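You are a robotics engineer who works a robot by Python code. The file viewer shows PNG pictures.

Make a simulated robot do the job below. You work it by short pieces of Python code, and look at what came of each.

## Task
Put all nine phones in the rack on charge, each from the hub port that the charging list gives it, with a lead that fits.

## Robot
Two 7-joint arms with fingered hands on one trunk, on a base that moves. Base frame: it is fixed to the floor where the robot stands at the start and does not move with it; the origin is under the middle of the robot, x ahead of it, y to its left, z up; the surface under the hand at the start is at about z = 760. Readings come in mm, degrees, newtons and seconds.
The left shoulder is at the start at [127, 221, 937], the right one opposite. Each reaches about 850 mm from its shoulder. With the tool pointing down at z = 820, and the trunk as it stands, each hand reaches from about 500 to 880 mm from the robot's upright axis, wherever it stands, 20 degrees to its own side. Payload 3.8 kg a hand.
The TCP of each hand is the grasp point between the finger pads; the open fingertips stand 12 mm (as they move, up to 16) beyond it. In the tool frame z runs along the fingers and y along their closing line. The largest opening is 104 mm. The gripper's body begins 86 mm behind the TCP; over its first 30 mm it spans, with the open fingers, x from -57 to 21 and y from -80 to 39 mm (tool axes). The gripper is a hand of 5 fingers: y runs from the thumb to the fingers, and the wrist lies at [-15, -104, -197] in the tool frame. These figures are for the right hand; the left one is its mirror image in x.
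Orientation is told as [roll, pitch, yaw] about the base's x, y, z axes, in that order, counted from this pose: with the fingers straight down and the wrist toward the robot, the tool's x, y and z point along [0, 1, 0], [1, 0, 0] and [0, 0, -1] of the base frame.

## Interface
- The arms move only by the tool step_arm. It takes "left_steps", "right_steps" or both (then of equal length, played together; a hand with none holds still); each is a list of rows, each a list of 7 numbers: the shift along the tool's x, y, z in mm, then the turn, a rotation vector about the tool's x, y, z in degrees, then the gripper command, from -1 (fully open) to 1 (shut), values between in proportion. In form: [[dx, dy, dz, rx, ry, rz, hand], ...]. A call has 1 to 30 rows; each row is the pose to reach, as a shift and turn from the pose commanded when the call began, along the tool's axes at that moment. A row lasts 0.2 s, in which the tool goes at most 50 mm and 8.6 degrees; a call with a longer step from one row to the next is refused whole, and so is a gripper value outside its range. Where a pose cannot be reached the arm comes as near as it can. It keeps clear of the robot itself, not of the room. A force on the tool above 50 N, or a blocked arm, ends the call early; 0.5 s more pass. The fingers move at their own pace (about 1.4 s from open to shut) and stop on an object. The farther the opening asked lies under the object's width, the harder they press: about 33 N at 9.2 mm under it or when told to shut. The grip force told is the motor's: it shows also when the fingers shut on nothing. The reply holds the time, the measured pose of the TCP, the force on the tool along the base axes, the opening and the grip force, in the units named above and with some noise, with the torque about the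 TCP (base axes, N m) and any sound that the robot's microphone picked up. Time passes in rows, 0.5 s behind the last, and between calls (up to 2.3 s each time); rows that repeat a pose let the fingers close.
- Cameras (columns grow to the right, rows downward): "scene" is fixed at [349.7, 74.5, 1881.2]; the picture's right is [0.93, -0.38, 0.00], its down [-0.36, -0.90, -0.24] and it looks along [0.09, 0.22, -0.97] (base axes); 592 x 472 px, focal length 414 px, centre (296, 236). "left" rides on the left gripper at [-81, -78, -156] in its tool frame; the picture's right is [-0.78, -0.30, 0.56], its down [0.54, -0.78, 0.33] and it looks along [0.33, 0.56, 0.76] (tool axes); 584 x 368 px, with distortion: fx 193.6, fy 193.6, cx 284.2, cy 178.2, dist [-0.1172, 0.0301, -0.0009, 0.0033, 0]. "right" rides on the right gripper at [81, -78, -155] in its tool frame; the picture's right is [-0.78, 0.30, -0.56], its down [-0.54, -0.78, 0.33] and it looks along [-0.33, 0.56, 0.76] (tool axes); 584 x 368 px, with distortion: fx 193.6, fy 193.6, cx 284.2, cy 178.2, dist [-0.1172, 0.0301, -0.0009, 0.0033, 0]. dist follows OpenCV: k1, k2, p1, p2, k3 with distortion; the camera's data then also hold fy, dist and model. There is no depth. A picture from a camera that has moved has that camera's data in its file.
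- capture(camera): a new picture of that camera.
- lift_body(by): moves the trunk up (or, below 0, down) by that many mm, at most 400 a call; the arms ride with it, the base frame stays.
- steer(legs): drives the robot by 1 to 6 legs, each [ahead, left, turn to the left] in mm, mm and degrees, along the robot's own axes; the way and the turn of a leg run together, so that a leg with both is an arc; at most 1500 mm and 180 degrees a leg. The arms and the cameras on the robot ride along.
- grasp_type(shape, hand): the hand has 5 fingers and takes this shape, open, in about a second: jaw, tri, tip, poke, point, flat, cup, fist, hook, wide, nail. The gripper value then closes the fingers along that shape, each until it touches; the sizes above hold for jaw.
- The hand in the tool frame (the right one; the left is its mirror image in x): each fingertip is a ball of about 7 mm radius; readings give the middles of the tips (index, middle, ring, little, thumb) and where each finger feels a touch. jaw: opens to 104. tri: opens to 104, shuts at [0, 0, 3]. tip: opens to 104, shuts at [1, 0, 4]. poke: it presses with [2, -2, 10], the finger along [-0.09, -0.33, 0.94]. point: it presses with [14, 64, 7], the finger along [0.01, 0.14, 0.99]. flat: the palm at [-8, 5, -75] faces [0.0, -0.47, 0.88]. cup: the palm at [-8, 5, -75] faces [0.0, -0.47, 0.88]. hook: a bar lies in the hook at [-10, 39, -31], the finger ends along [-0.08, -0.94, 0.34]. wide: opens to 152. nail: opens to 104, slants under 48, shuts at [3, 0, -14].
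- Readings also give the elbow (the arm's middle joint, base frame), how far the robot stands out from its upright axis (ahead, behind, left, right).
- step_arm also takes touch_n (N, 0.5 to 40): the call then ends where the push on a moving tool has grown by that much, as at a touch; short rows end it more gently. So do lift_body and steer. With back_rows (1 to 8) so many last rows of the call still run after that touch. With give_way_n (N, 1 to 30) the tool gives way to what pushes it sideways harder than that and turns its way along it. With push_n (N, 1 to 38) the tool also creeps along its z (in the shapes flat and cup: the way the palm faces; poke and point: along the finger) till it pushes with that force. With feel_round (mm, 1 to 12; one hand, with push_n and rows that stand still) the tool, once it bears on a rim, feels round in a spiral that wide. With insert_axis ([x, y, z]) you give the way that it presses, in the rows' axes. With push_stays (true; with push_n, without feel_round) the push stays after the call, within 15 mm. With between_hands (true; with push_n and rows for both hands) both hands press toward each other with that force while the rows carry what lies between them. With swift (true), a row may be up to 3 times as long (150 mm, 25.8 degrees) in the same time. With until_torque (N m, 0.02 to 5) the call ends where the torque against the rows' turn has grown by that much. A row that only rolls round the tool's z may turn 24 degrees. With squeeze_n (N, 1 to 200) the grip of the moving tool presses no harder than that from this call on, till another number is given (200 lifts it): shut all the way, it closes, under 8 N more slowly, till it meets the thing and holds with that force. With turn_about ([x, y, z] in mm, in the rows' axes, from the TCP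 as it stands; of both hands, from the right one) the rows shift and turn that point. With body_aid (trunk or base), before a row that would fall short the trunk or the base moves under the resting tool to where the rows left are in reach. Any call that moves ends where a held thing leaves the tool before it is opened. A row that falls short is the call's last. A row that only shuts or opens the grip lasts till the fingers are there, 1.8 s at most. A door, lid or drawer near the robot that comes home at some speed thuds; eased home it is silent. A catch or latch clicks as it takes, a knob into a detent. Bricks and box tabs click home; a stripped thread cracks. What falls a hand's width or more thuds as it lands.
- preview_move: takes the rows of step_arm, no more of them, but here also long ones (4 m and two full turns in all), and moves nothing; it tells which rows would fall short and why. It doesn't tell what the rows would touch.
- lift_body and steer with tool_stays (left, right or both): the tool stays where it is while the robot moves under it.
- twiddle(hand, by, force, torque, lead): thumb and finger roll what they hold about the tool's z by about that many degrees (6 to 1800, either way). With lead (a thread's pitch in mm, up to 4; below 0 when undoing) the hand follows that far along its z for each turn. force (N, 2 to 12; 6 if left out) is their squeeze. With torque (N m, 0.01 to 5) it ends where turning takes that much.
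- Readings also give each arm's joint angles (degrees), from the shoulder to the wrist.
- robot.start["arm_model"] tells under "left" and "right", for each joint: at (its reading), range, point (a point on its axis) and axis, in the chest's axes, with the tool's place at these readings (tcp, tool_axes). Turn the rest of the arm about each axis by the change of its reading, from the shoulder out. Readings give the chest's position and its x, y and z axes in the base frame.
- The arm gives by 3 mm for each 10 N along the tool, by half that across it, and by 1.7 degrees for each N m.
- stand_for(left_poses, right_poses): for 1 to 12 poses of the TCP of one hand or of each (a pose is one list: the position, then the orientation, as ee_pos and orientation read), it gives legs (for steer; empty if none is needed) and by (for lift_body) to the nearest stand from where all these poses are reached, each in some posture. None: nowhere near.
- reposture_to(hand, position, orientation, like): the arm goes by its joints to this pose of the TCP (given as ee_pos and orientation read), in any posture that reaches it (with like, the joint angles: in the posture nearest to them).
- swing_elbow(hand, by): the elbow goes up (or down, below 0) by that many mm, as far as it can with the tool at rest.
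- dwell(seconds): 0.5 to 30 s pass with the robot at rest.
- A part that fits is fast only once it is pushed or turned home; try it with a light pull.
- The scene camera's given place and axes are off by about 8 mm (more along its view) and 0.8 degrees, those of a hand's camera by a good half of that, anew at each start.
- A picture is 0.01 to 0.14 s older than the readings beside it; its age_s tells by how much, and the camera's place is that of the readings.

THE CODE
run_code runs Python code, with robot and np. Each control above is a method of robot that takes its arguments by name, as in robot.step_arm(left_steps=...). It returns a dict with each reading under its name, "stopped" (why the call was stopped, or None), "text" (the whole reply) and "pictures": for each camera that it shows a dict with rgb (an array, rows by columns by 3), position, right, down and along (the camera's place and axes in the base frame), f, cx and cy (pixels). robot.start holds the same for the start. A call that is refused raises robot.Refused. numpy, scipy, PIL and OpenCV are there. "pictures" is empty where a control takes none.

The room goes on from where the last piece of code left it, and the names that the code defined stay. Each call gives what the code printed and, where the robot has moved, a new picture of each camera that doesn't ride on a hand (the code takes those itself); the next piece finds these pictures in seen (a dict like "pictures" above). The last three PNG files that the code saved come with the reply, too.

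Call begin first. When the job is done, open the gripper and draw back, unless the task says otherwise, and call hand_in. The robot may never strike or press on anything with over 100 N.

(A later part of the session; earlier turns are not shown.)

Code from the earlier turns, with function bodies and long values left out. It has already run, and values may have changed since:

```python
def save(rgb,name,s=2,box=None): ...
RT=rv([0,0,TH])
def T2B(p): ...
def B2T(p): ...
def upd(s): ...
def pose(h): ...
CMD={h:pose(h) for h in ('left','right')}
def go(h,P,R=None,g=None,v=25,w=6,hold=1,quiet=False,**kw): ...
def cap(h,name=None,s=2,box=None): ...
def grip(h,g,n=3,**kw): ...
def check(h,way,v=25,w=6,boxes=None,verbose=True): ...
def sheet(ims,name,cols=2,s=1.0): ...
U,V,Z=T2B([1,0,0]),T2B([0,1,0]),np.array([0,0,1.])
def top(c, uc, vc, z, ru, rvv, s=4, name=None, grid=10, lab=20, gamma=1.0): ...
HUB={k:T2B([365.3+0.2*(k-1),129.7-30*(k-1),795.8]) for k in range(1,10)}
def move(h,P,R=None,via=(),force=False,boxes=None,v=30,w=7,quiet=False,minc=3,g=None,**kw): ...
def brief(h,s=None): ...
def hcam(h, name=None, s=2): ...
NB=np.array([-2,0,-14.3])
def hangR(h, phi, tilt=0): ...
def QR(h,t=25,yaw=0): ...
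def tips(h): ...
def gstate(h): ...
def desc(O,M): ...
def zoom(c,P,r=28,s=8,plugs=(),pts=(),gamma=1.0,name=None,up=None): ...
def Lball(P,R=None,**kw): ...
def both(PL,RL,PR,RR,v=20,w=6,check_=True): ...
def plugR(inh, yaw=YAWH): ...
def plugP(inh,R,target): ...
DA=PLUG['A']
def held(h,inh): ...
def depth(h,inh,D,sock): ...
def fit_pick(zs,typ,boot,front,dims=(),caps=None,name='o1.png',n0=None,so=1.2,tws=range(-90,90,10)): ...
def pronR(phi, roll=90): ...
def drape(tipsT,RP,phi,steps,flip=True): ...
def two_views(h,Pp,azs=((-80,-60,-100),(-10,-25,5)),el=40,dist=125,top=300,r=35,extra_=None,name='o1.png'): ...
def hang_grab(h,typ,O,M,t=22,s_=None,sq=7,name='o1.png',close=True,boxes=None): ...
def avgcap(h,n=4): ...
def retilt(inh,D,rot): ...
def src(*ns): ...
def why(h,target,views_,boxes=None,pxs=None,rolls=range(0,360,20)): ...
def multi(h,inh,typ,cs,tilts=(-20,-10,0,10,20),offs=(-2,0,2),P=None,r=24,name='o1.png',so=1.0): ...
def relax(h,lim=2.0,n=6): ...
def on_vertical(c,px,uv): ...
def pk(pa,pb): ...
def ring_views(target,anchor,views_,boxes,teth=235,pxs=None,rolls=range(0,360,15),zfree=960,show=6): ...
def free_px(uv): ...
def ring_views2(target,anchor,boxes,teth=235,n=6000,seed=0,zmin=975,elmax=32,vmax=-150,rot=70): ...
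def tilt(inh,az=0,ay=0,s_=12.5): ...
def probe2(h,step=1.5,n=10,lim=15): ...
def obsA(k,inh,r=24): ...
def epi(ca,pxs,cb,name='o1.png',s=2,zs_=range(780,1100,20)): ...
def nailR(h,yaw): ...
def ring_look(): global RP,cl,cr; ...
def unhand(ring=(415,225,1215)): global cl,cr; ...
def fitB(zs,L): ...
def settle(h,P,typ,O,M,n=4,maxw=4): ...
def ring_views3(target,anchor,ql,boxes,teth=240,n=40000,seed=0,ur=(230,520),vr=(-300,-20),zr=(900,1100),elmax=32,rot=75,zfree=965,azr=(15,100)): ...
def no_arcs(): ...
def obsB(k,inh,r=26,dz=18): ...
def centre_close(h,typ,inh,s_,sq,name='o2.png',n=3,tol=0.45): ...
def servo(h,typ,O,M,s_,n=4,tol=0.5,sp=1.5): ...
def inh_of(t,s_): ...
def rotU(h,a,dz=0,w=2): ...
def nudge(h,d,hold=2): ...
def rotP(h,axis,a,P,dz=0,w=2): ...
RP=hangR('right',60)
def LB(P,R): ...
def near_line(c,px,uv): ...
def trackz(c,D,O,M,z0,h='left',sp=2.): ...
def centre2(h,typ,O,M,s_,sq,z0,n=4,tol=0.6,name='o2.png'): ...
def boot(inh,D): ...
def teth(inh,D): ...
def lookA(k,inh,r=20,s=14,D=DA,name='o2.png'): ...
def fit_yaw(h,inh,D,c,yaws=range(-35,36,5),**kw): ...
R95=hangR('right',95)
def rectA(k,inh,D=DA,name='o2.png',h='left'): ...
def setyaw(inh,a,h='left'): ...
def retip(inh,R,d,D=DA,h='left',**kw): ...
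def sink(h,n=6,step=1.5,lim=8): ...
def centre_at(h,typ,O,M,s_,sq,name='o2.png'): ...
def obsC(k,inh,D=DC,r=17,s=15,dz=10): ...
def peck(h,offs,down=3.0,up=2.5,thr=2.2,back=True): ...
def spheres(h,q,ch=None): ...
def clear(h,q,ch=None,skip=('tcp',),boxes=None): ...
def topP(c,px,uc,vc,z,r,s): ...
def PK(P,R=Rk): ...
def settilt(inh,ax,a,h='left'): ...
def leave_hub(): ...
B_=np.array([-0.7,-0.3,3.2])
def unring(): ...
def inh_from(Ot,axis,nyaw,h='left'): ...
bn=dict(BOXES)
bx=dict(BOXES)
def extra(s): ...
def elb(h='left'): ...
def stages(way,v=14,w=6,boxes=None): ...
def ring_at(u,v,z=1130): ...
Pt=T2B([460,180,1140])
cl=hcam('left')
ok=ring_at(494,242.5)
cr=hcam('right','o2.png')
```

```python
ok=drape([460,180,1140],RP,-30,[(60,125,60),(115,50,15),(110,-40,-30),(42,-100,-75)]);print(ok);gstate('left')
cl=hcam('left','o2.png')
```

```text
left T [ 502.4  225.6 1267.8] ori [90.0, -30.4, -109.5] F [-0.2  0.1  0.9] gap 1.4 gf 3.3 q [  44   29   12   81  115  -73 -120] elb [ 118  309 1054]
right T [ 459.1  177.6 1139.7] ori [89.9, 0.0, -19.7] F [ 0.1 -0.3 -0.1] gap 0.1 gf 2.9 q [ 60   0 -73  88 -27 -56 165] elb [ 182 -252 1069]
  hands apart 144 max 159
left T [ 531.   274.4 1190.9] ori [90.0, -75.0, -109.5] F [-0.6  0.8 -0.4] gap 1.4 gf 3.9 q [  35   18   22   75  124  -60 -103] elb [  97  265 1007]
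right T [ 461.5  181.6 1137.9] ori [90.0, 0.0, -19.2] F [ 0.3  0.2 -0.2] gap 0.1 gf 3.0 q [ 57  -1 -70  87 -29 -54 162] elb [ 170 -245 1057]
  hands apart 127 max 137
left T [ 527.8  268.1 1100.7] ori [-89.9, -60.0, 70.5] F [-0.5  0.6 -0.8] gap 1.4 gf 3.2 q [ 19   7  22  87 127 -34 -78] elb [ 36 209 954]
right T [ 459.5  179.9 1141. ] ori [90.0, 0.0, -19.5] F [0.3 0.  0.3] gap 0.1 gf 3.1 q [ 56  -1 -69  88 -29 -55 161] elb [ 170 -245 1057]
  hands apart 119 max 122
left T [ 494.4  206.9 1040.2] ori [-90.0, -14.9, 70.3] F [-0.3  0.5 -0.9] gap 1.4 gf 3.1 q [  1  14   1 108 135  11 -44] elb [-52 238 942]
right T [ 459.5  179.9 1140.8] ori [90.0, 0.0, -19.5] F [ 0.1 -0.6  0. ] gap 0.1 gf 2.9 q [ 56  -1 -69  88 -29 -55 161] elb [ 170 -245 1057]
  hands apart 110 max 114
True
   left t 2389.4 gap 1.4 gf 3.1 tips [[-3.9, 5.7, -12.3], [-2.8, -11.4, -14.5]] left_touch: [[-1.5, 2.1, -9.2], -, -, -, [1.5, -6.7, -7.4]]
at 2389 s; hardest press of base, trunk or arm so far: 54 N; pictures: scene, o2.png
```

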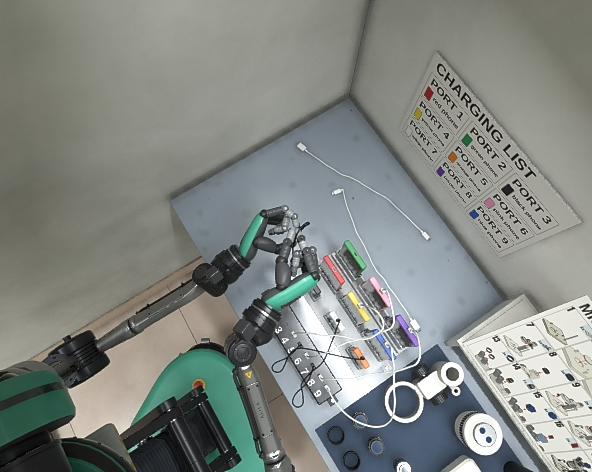

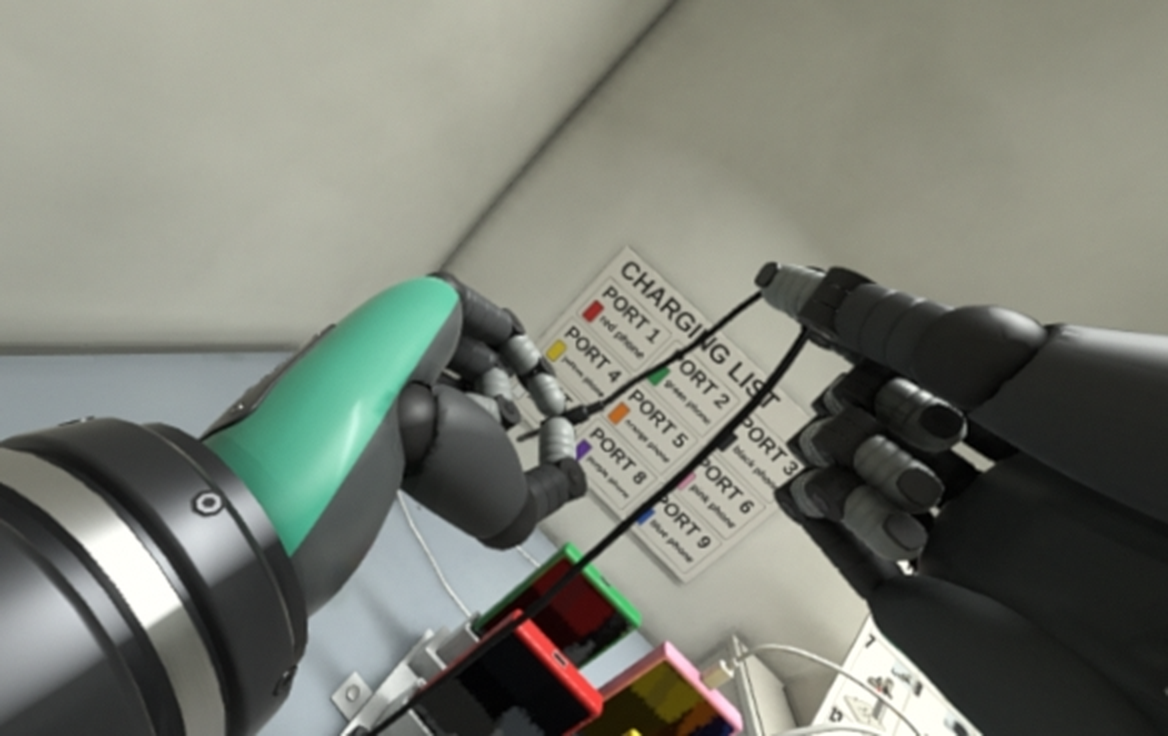

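```python
unhand();upd(robot.dwell(seconds=3))
Pp=T2B([399,208,927]);zs=two_views('left',Pp)
```

```text
right T [ 427.7  169.5 1215.2] ori [90.0, 0.0, -19.5] F [ 0.8 -0.4 -0.6] gap 0.1 gf 3.3 q [ 61  -1 -66  98 -20 -64 152] elb [ 182 -250 1074]
left T [370.4 320.9 990.7] ori [-25.0, -0.2, -9.4] F [ 1.  -0.2 -0.1] gap 29.8 gf 0.1 q [ 15  53  11  93  86 -83 -12] elb [  -4  400 1061]
right T [ 415.8  224.6 1216.7] ori [90.0, 0.0, -19.5] F [-0.3  0.5 -0.2] gap 0.1 gf 2.9 q [ 73  -7 -77  89 -16 -69 165] elb [ 199 -215 1133]
   view (-80, 40, 125, (480, 120))
   view (-10, 40, 125, (390, 160))
at 2414 s; hardest press of base, trunk or arm so far: 54 N; pictures: scene, o2.png, o1.png
```

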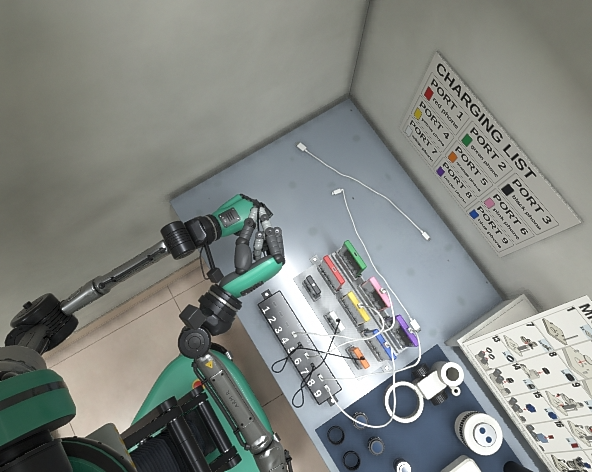

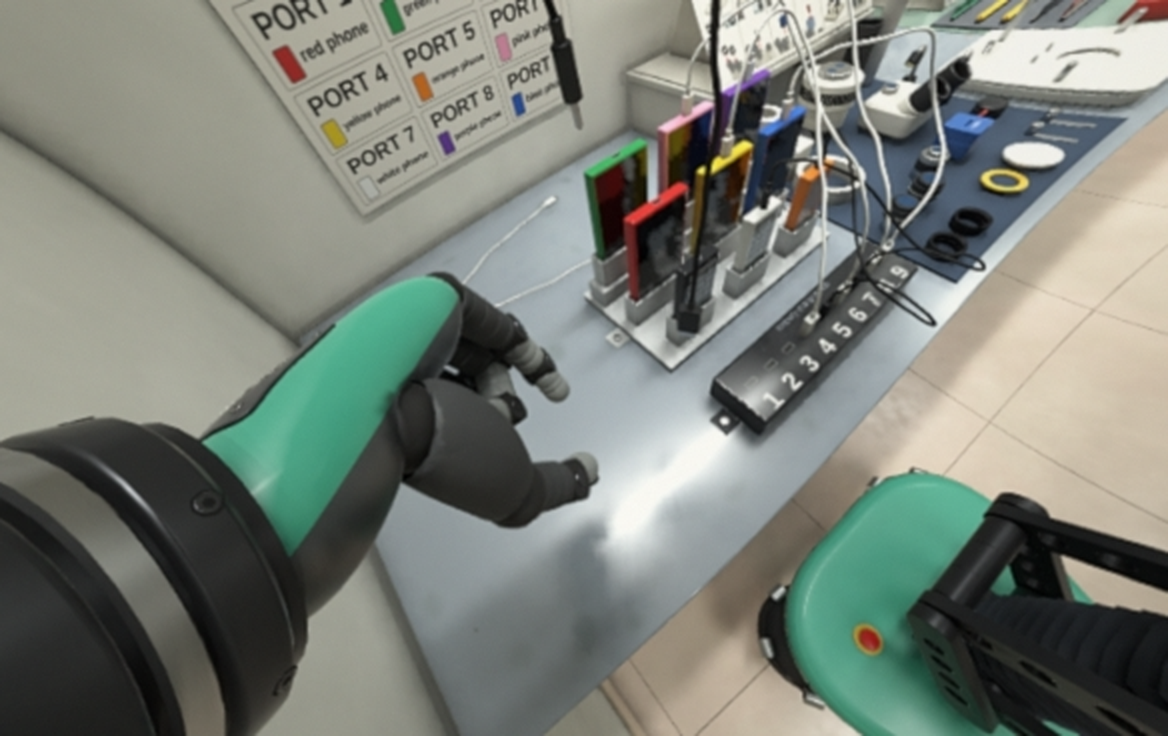

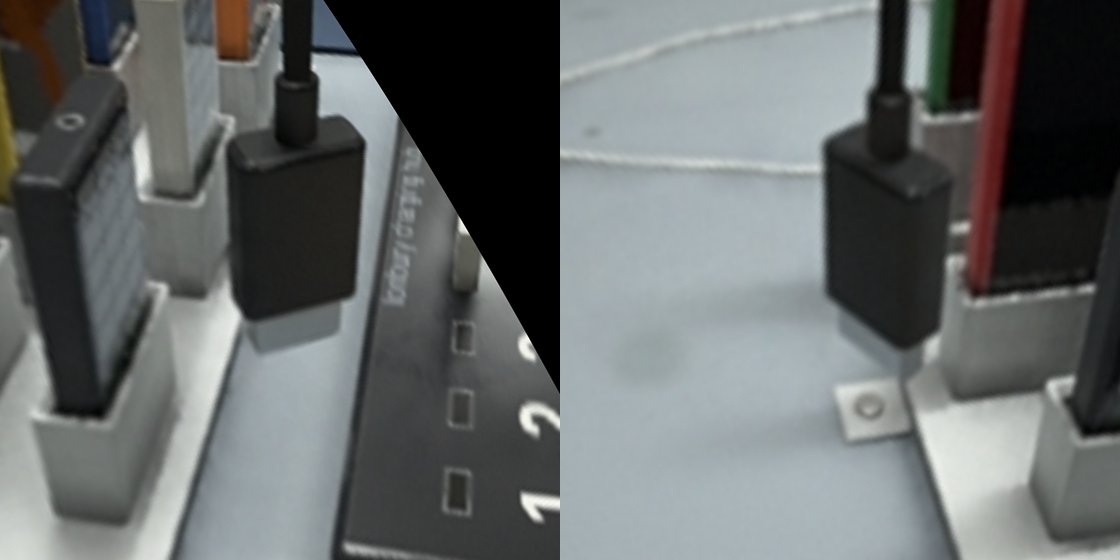

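```python
O,M=fit_pick(zs,'A',[(297,80),(329,97)],[(295,295),(323,312)],name='o3.png')
z0=O[2];inhA=hang_grab('left','A',O,M,t=18,s_=15,close=False)
if inhA is not None:
    brief('left');upd(robot.dwell(seconds=2));O,M=held('left',inhA);c=avgcap('left',2)
    O2,M2=trackz(c,DA,O,M,z0);desc(O2,M2);p,R=pose('left');zoom(c,O2-M2[:,0]*14,24,12,[(DA,O2,M2)],[p+R@B_],up=R[:,1],name='o2.png',gamma=.7)
```

```text
length 31.8 model 31.7
  q [5.66, 5.63, 5.62, 5.62]
  track inl 0.62 offs [0.5 0.6] moved 0.8 [ 2.1 -0.2 -0.1] {}
  plug O [398.4 203.2 921.7] axis [ 0.006 -0.003 -1.   ] normal yaw -65.1
  track inl 0.75 offs [0.] moved 1.1 [-0.6 -0.3 -0.5] {}
  inh [ 2.3  0.1 19. ] ball along axis 15.6 across -2.6
left T [400.7 204.5 940. ] ori [-17.9, -0.3, -54.6] F [0.6 0.3 0. ] gap 29.8 gf 0.2 q [ 44  40 -22  74  86 -94 -46] elb [ 101  344 1066]
  plug O [398.1 202.2 921.7] axis [ 0.001 -0.013 -1.   ] normal yaw -63.8
at 2422 s; hardest press of base, trunk or arm so far: 54 N; pictures: scene, o3.png, o1.png, o2.png
```

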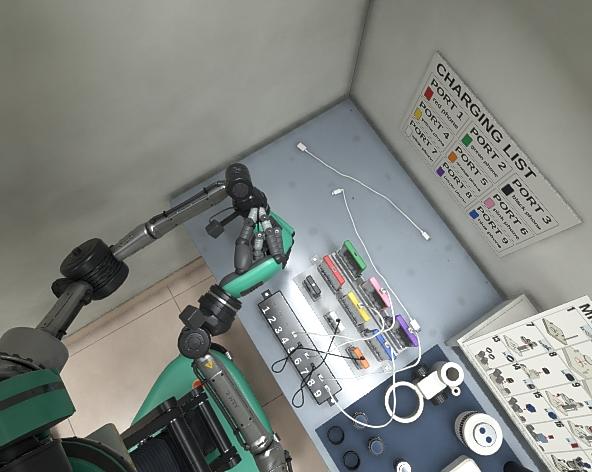

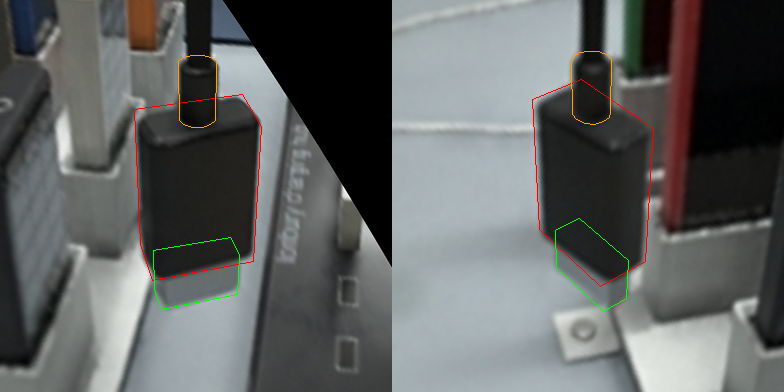

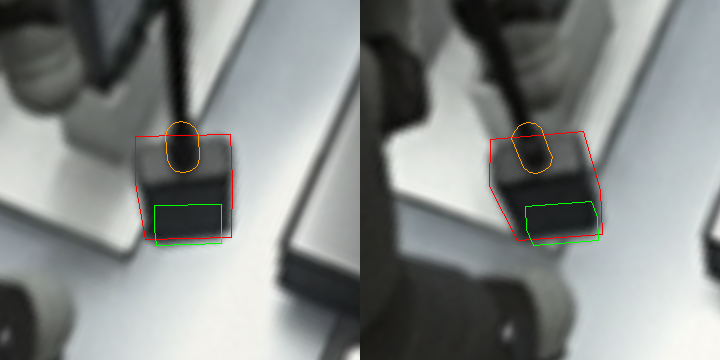

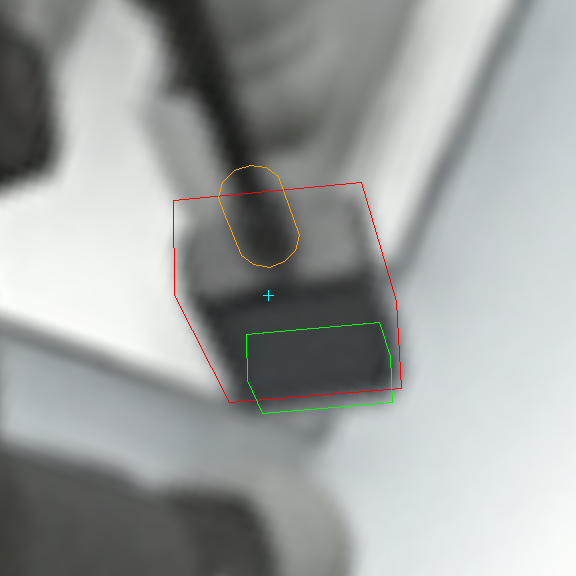

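```python
inhA=centre2('left','A',O2,M2,14.5,11,z0,name='o3.png')
RA=plugR(inhA)
def carry_hub(k,inh,Ra0=None,over=15):
    RA=plugR(inh);v=B2T(HUB[k])[1]
    seq=[([390,200,930],plugR(inh,-25),[400,140,1192],hangR('right',72)),([375,175,925],plugR(inh,0),[385,95,1185],hangR('right',88)),([365,v+60,915],plugR(inh,over),[368,v-20,1174],R95),([365,v+10,860],RA,[362,v-75,1117],R95),([365,v,824],RA,[362,v-85,1080],R95)]
    for P,R,Pr,Rr in seq:
        if both(plugP(inh,R,T2B(P)),R,T2B(Pr),Rr,v=10) is None: return False
        t=tips('left');print('   tether',teth(inh,DA),'skew',round(t[1,0]-t[0,0],1))
    return True
ok=carry_hub(3,inhA);gstate('left')
upd(robot.dwell(seconds=1));c=rectA(3,inhA);save(c['rgb'],'o1.png');print(depth('left',inhA,DA,HUB[3]))
```

```text
off axis/across/normal [ 0.8 -1.4  1.1]
  off axis/across/normal [ 0.7 -0.3  0.5]
   left t 2427.3 gap 2.9 gf 11.3 tips [[-1.1, 8.1, 4.2], [-0.2, -10.2, 3.2]] left_touch: [[-1.1, 3.9, 4.2], -, -, -, [0.5, -3.4, 3.7]]
  along 15.2 across -0.3
left T [390.3 202.4 947.6] ori [-17.5, 0.4, -17.1] F [ 0.5 -0.4  0.1] gap 2.9 gf 10.9 q [ 23  50 -12 101  76 -72  -5] elb [  24  386 1058]
right T [ 399.5  139.5 1191.7] ori [90.2, 0.0, -7.7] F [-0.4 -0.   0.5] gap 0.1 gf 2.7 q [ 62  15 -70 110 -12 -52 156] elb [ 182 -328 1082]
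  hands apart 252 max 273
   tether 239 skew 0.9
left T [375.9 177.8 942.8] ori [-17.8, 0.4, 7.9] F [ 0.8 -0.2 -0.8] gap 1.8 gf 10.9 q [ 11  51  -9 118  52 -68  32] elb [ -14  391 1045]
right T [ 382.9   95.1 1185.2] ori [90.1, -0.1, 8.5] F [-0.2  0.5  0. ] gap 0.1 gf 3.2 q [ 63  30 -68 114   6 -28 148] elb [ 165 -403 1100]
  hands apart 256 max 256
   tether 243 skew 0.1
left T [364.  133.1 932.1] ori [-17.8, 0.3, 22.4] F [ 0.4  0.2 -0.3] gap 2.0 gf 11.2 q [ 11  44 -16 126  30 -76  55] elb [ -13  359 1013]
right T [ 365.4   48.7 1173.3] ori [90.2, -0.1, 15.6] F [-0.1 -0.1 -0.3] gap 0.1 gf 3.2 q [ 65  42 -71 117  14 -14 146] elb [ 144 -453 1122]
  hands apart 256 max 255
   tether 242 skew 1.6
left T [364.1  80.9 876.3] ori [-17.6, 0.5, 8.3] F [-0.1 -0.4  1.1] gap 2.0 gf 11.0 q [ 13  40 -25 118  32 -65  42] elb [  -5  340 1000]
right T [ 362.5   -5.3 1117.5] ori [90.2, -0.1, 15.5] F [ 0.4 -0.4  0.1] gap 0.1 gf 2.7 q [ 53  50 -67 118  10  -4 143] elb [  95 -488 1099]
  hands apart 256 max 254
   tether 243 skew 1.6
left T [365.2  71.8 840.6] ori [-17.7, 0.5, 8.3] F [-0.1 -1.  -1.5] gap 2.0 gf 10.4 q [ 12  37 -28 114  28 -61  42] elb [ -6 332 991]
right T [ 363.8  -14.6 1079.9] ori [90.2, -0.1, 15.6] F [-0.2  0.2  0.6] gap 0.1 gf 3.6 q [ 46  50 -64 115   8   0 140] elb [  81 -485 1080]
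  hands apart 254 max 254
   tether 241 skew 3.7
   left t 2437.2 gap 2.0 gf 10.4 tips [[-3.1, 7.9, 3.8], [0.6, -8.3, 3.2]] left_touch: [[-1.7, 4.1, 3.9], -, -, -, [0.2, -3.8, 3.9]]
[-0.4  0.5 18.9]
at 2438 s; hardest press of base, trunk or arm so far: 54 N; pictures: scene, o3.png, o2.png, o1.png
```

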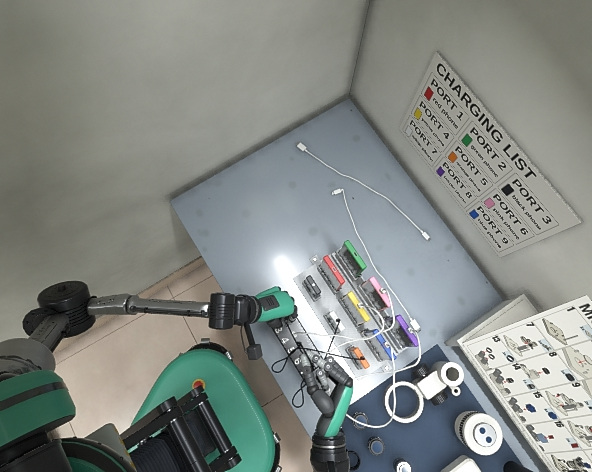

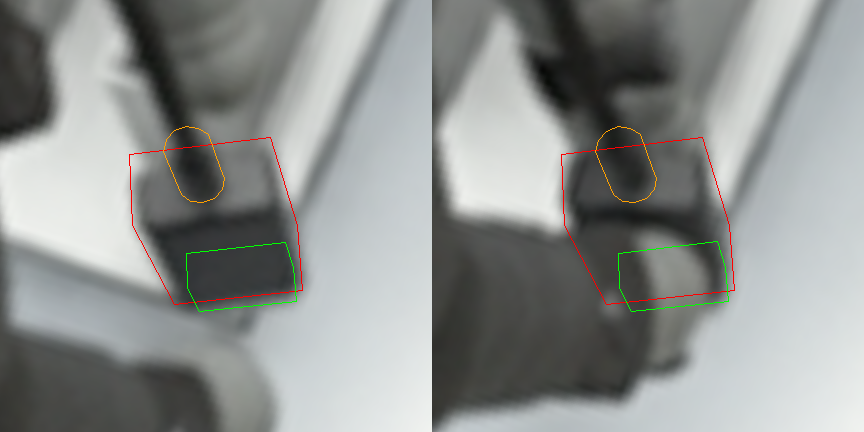

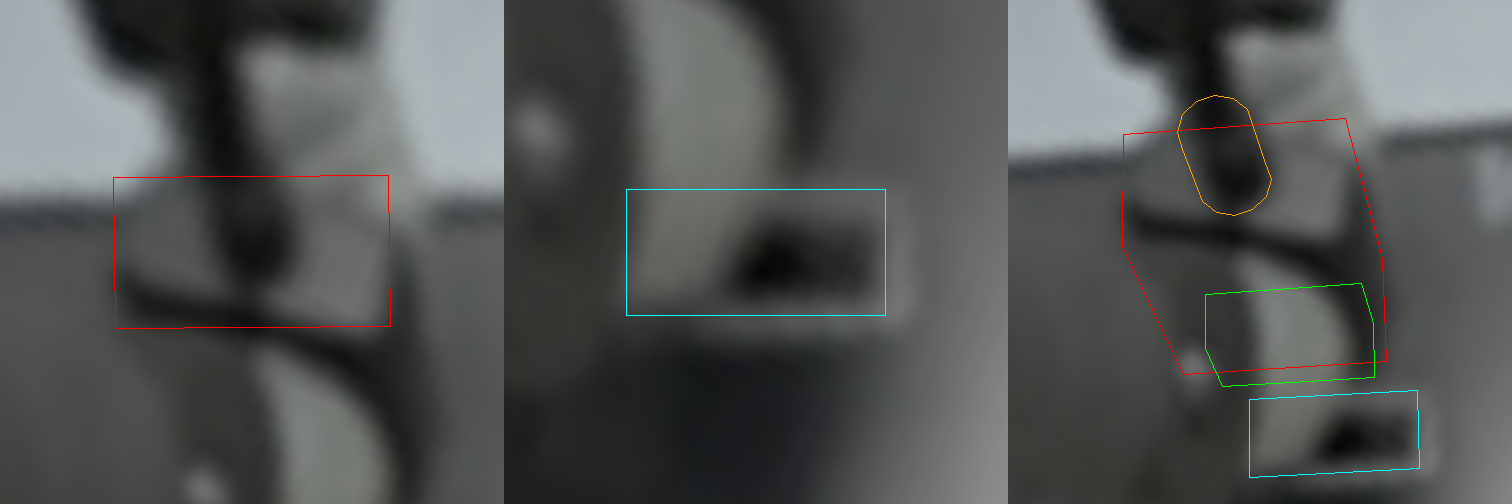

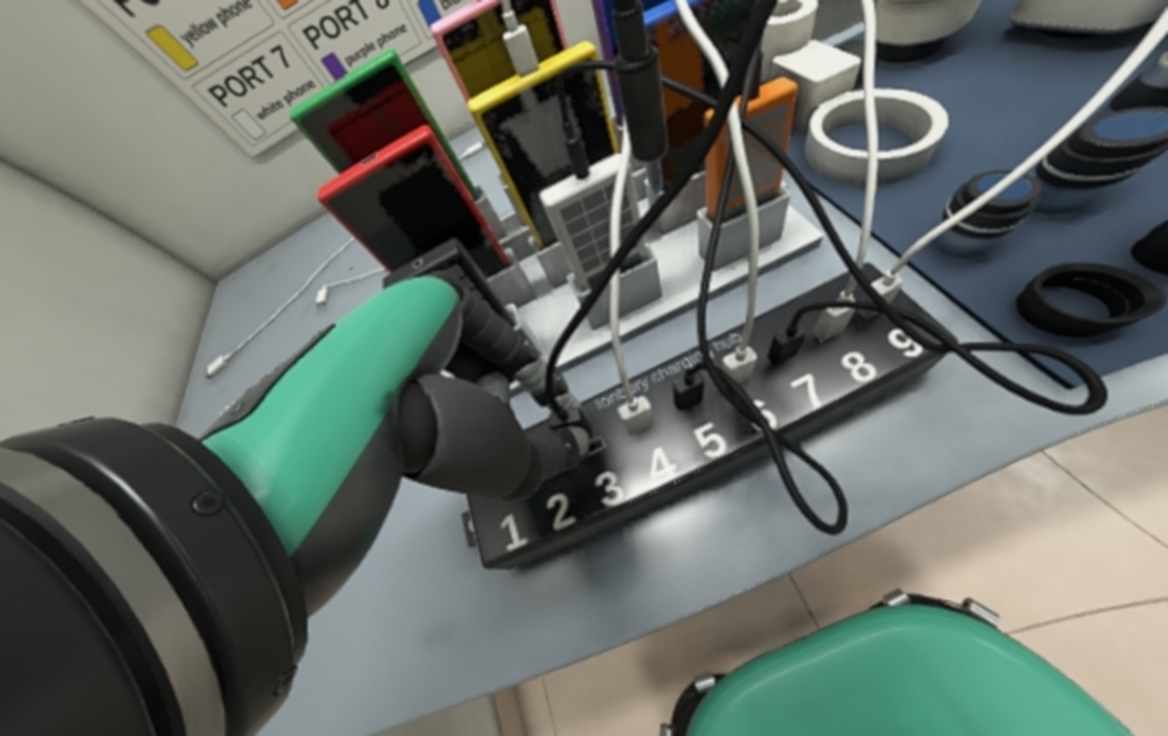

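```python
R110=hangR('right',110);v3=B2T(HUB[3])[1]
r=check('right',[(T2B([362,v3-85,1075]),R110)],boxes=bx)
Rr=R110 if r[0] and r[2]>15 else R95
inhA=setyaw(inhA,-12);RA=plugR(inhA);p0,R0=CMD['left'];t_=inhA[0]+inhA[1][:,0]*8
both(p0+R0@t_+RT@np.array([0,-1.8,-13])-RA@t_,RA,T2B([362,v3-85,1066]),Rr,v=3,w=3)
upd(robot.dwell(seconds=1));gstate('left');c=rectA(3,inhA);print(depth('left',inhA,DA,HUB[3]))
```

```text
check 3 rows ikerr 0.0 margin 23 (-32, 'h1-arc6') arm 64 q [ 67.  49. -85. 102.   9.  21. 149.] | every row is in reach
left T [365.3  70.6 828.3] ori [-17.9, 0.5, 20.2] F [-1.  -0.  -0.2] gap 2.1 gf 10.7 q [  8  32 -28 115  14 -65  54] elb [-24 305 974]
right T [ 363.4  -15.1 1068. ] ori [89.7, 0.2, 30.5] F [0.6 0.1 0. ] gap 0.1 gf 3.2 q [ 65  49 -83 102   6  22 151] elb [ 120 -481 1125]
  hands apart 255 max 253
   left t 2440.8 gap 2.1 gf 11.1 tips [[-3.1, 7.9, 3.8], [-0.9, -9.4, 2.9]] left_touch: [[-2.0, 4.3, 3.7], -, -, -, [-1.7, -4.0, 2.7]]
[ 0.3 -1.2  6.5]
at 2441 s; hardest press of base, trunk or arm so far: 54 N; pictures: scene, o2.png
```

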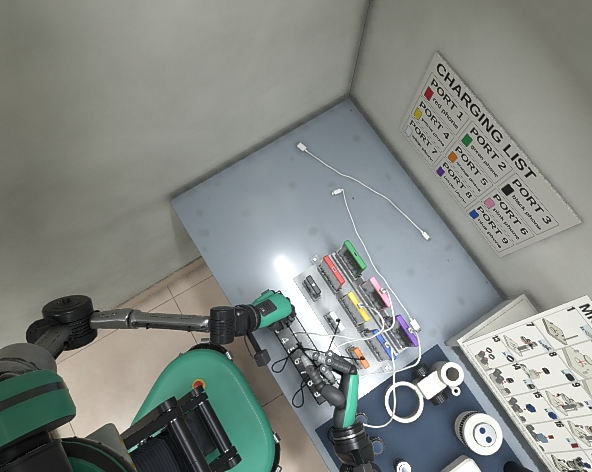

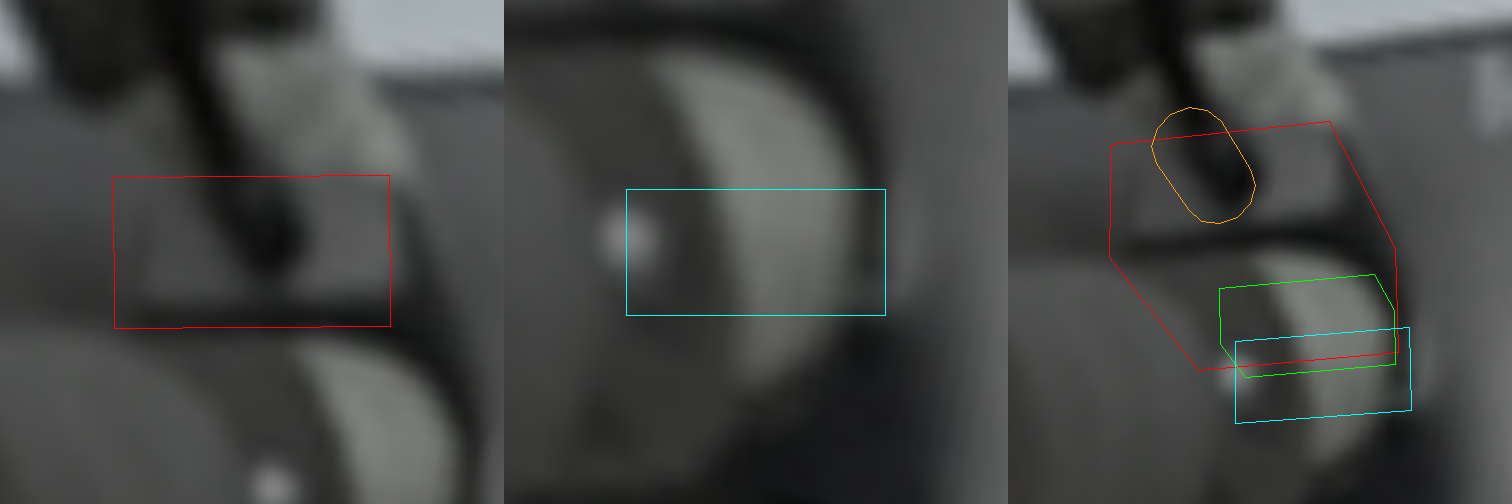

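```python
nudge('left',[0,0.3,-2])
go('left',CMD['left'][0]-Z*10,v=0.8,touch_n=3);print(depth('left',inhA,DA,HUB[3]))
c=rectA(3,inhA,name='o1.png')
ok=peck('left',[(0,0),(0,0.9),(0,-0.9),(-0.9,0),(0.9,0)],thr=3.4);print(ok)
c=rectA(3,inhA);print(depth('left',inhA,DA,HUB[3]))
```

```text
ball [364.8  70.  823.3] F [ 0.3  0.4 -0.3] gap 2.1 gf 11.0 left_touch: [[-1.7, 4.2, 4.4], -, -, -, [-2.3, -4.2, 3.1]]
  >> stopped in row 12 (left hand): touch
left T [364.5  70.  820.2] ori [-17.9, 0.5, 20.2] F [0.7 0.8 2.5] gap 2.2 gf 11.0 q [  8  32 -28 114  14 -63  54] elb [-24 305 973]
[-0.8 -1.7 -1.7]
   (0, 0) ball [364.8  68.8 816.6] F [0.1 1.  6.2] skew 1.3
   (0, 0.9) ball [365.3  70.3 815. ] F [0.6 0.5 3.6] skew 1.3
   (0, -0.9) ball [365.6  67.7 817.5] F [0.6 0.8 5.2] skew 1.3
   (-0.9, 0) ball [365.5  69.9 816.6] F [0.6 0.2 4.6] skew -1.8
   (0.9, 0) ball [366.5  68.3 815.4] F [-0.1 -0.1  3.2] skew 0.9
True
[ 1.2 -2.4 -3.4]
at 2459 s; hardest press of base, trunk or arm so far: 54 N; pictures: scene, o1.png, o2.png
```

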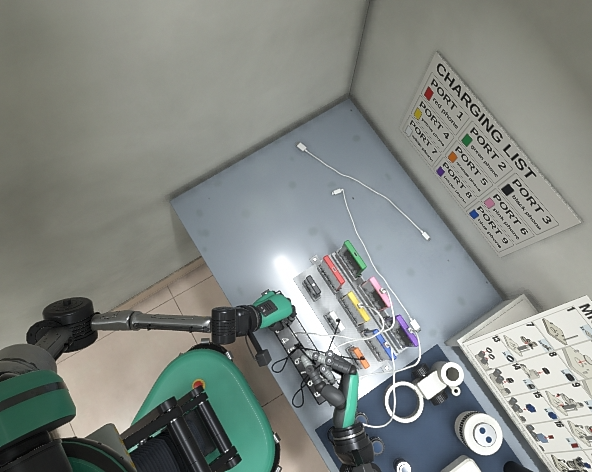

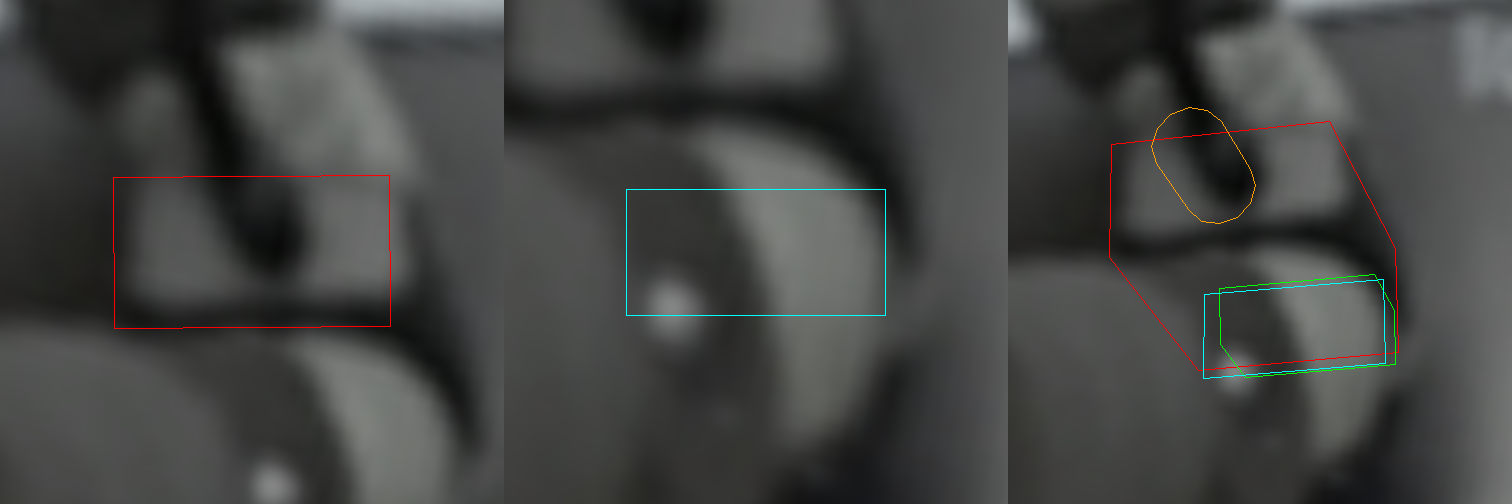

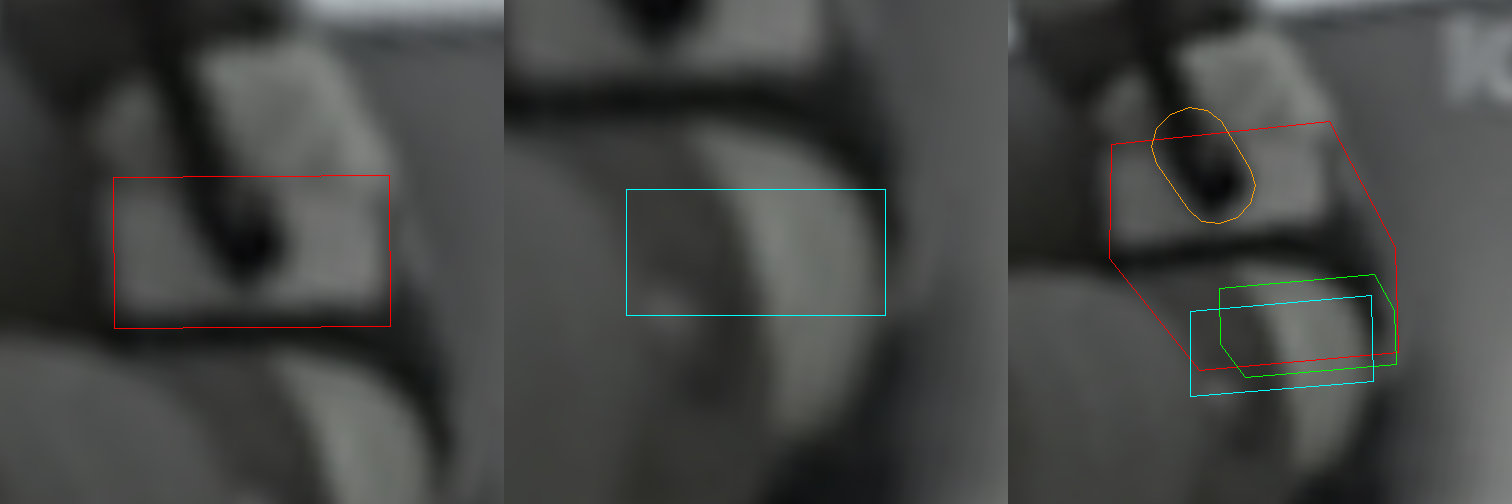

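```python
nudge('left',[0,0.5,-1.2])
grip('left',1.0,2,squeeze_n=16);gstate('left')
ok=sink('left',10,1.5,14.5);print(ok);c=rectA(3,inhA);print(depth('left',inhA,DA,HUB[3]));gstate('left')
```

```text
ball [366.4  68.7 814.9] F [ 1.  -0.1  3.8] gap 2.4 gf 10.9 left_touch: [[-1.2, 2.0, 3.7], -, -, -, [-0.2, -5.2, 2.8]]
   left t 2460.7 gap 2.5 gf 15.6 tips [[-3.5, 7.2, 3.9], [0.0, -9.3, 2.6]] left_touch: [[-1.6, 4.6, 3.8], -, -, -, [-1.0, -3.9, 2.3]]
  ball [365.7  69.8 812.9] F [-0.4 -0.5  5.3] skew 3.5 gap 2.4
  ball [367.   69.6 812.9] F [-0.2  0.5  5.9] skew 3.5 gap 2.4
  ball [366.8  69.9 812.5] F [-0.4 -0.3  6.7] skew 3.5 gap 2.4
  ball [367.4  68.8 811.6] F [-0.3  0.5  8.5] skew 2.3 gap 2.7
  ball [366.   69.9 811.3] F [-0.4  0.1 10.2] skew 2.3 gap 2.7
  >> heard: snap
  ball [367.8  70.1 808.9] F [-0.4 -0.4  8.7] skew 2.3 gap 3.0
True
[ 2.4 -0.5 -9.9]
   left t 2464.9 gap 3.0 gf 15.9 tips [[-3.5, 7.2, 3.9], [-1.2, -9.4, 2.8]] left_touch: [[-2.4, 4.0, 3.8], -, -, -, [-2.1, -3.5, 2.8]]
at 2465 s; hardest press of base, trunk or arm so far: 54 N; pictures: scene, o2.png
```

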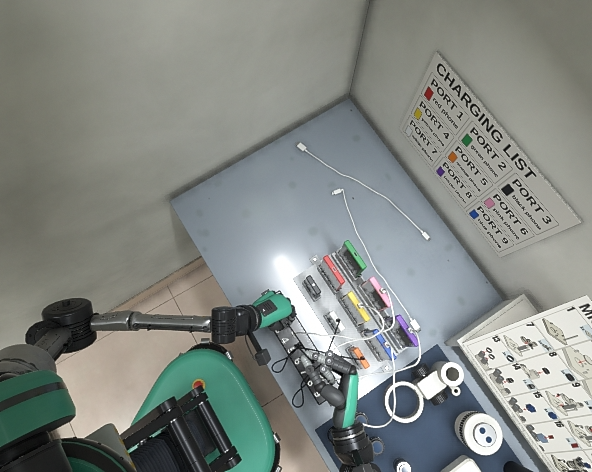

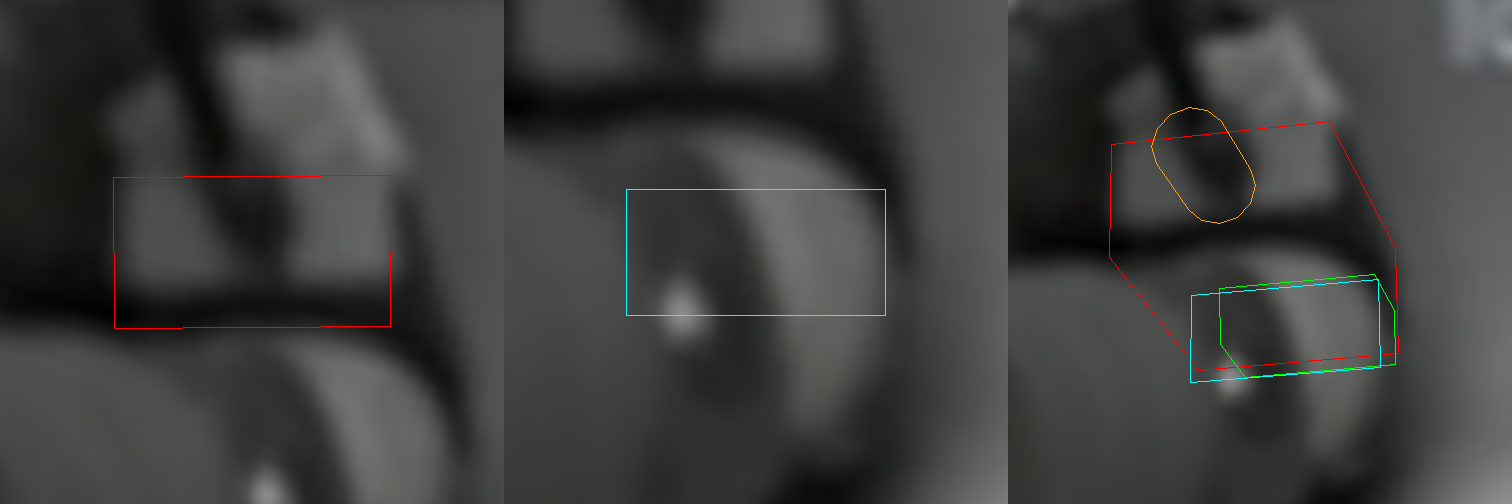

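```python
leave_hub()
move('left',T2B([370,290,1000]),QR('left',25,-15),boxes=bn);grip('left',0.45,1)
move('right',T2B([365,70,1085]),R95,v=8,boxes=bn)
upd(robot.dwell(seconds=2));cl=hcam('left','o1.png');cs=cap('scene')
c=hcam('left');im=zoom(c,T2B([480,-30,980]),130,3.5);sheet([im,top(cs,470,0,1000,130,130,s=3.5,grid=20,lab=40)],'o2.png')
```

```text
relaxed F [-0.3  0.3 -0.4]
left T [356.8 168.7 916.6] ori [-17.9, 0.5, 20.1] F [-0.  -0.2  0.2] gap 17.0 gf 0.0 q [  4  48  -9 125  36 -69  49] elb [ -41  377 1026]
left T [ 372.5  288.5 1000.1] ori [-24.9, -0.3, -4.6] F [-0.3 -0.1 -0.4] gap 17.0 gf 0.0 q [ 10  60   7 101  88 -72   0] elb [ -21  415 1087]
right T [ 366.6   69.4 1086. ] ori [89.7, 0.2, 15.4] F [-0.8  0.1 -0.2] gap 0.1 gf 3.6 q [ 50  35 -68 110   4 -10 141] elb [ 120 -425 1057]
at 2484 s; hardest press of base, trunk or arm so far: 54 N; pictures: scene, o1.png, o2.png
```

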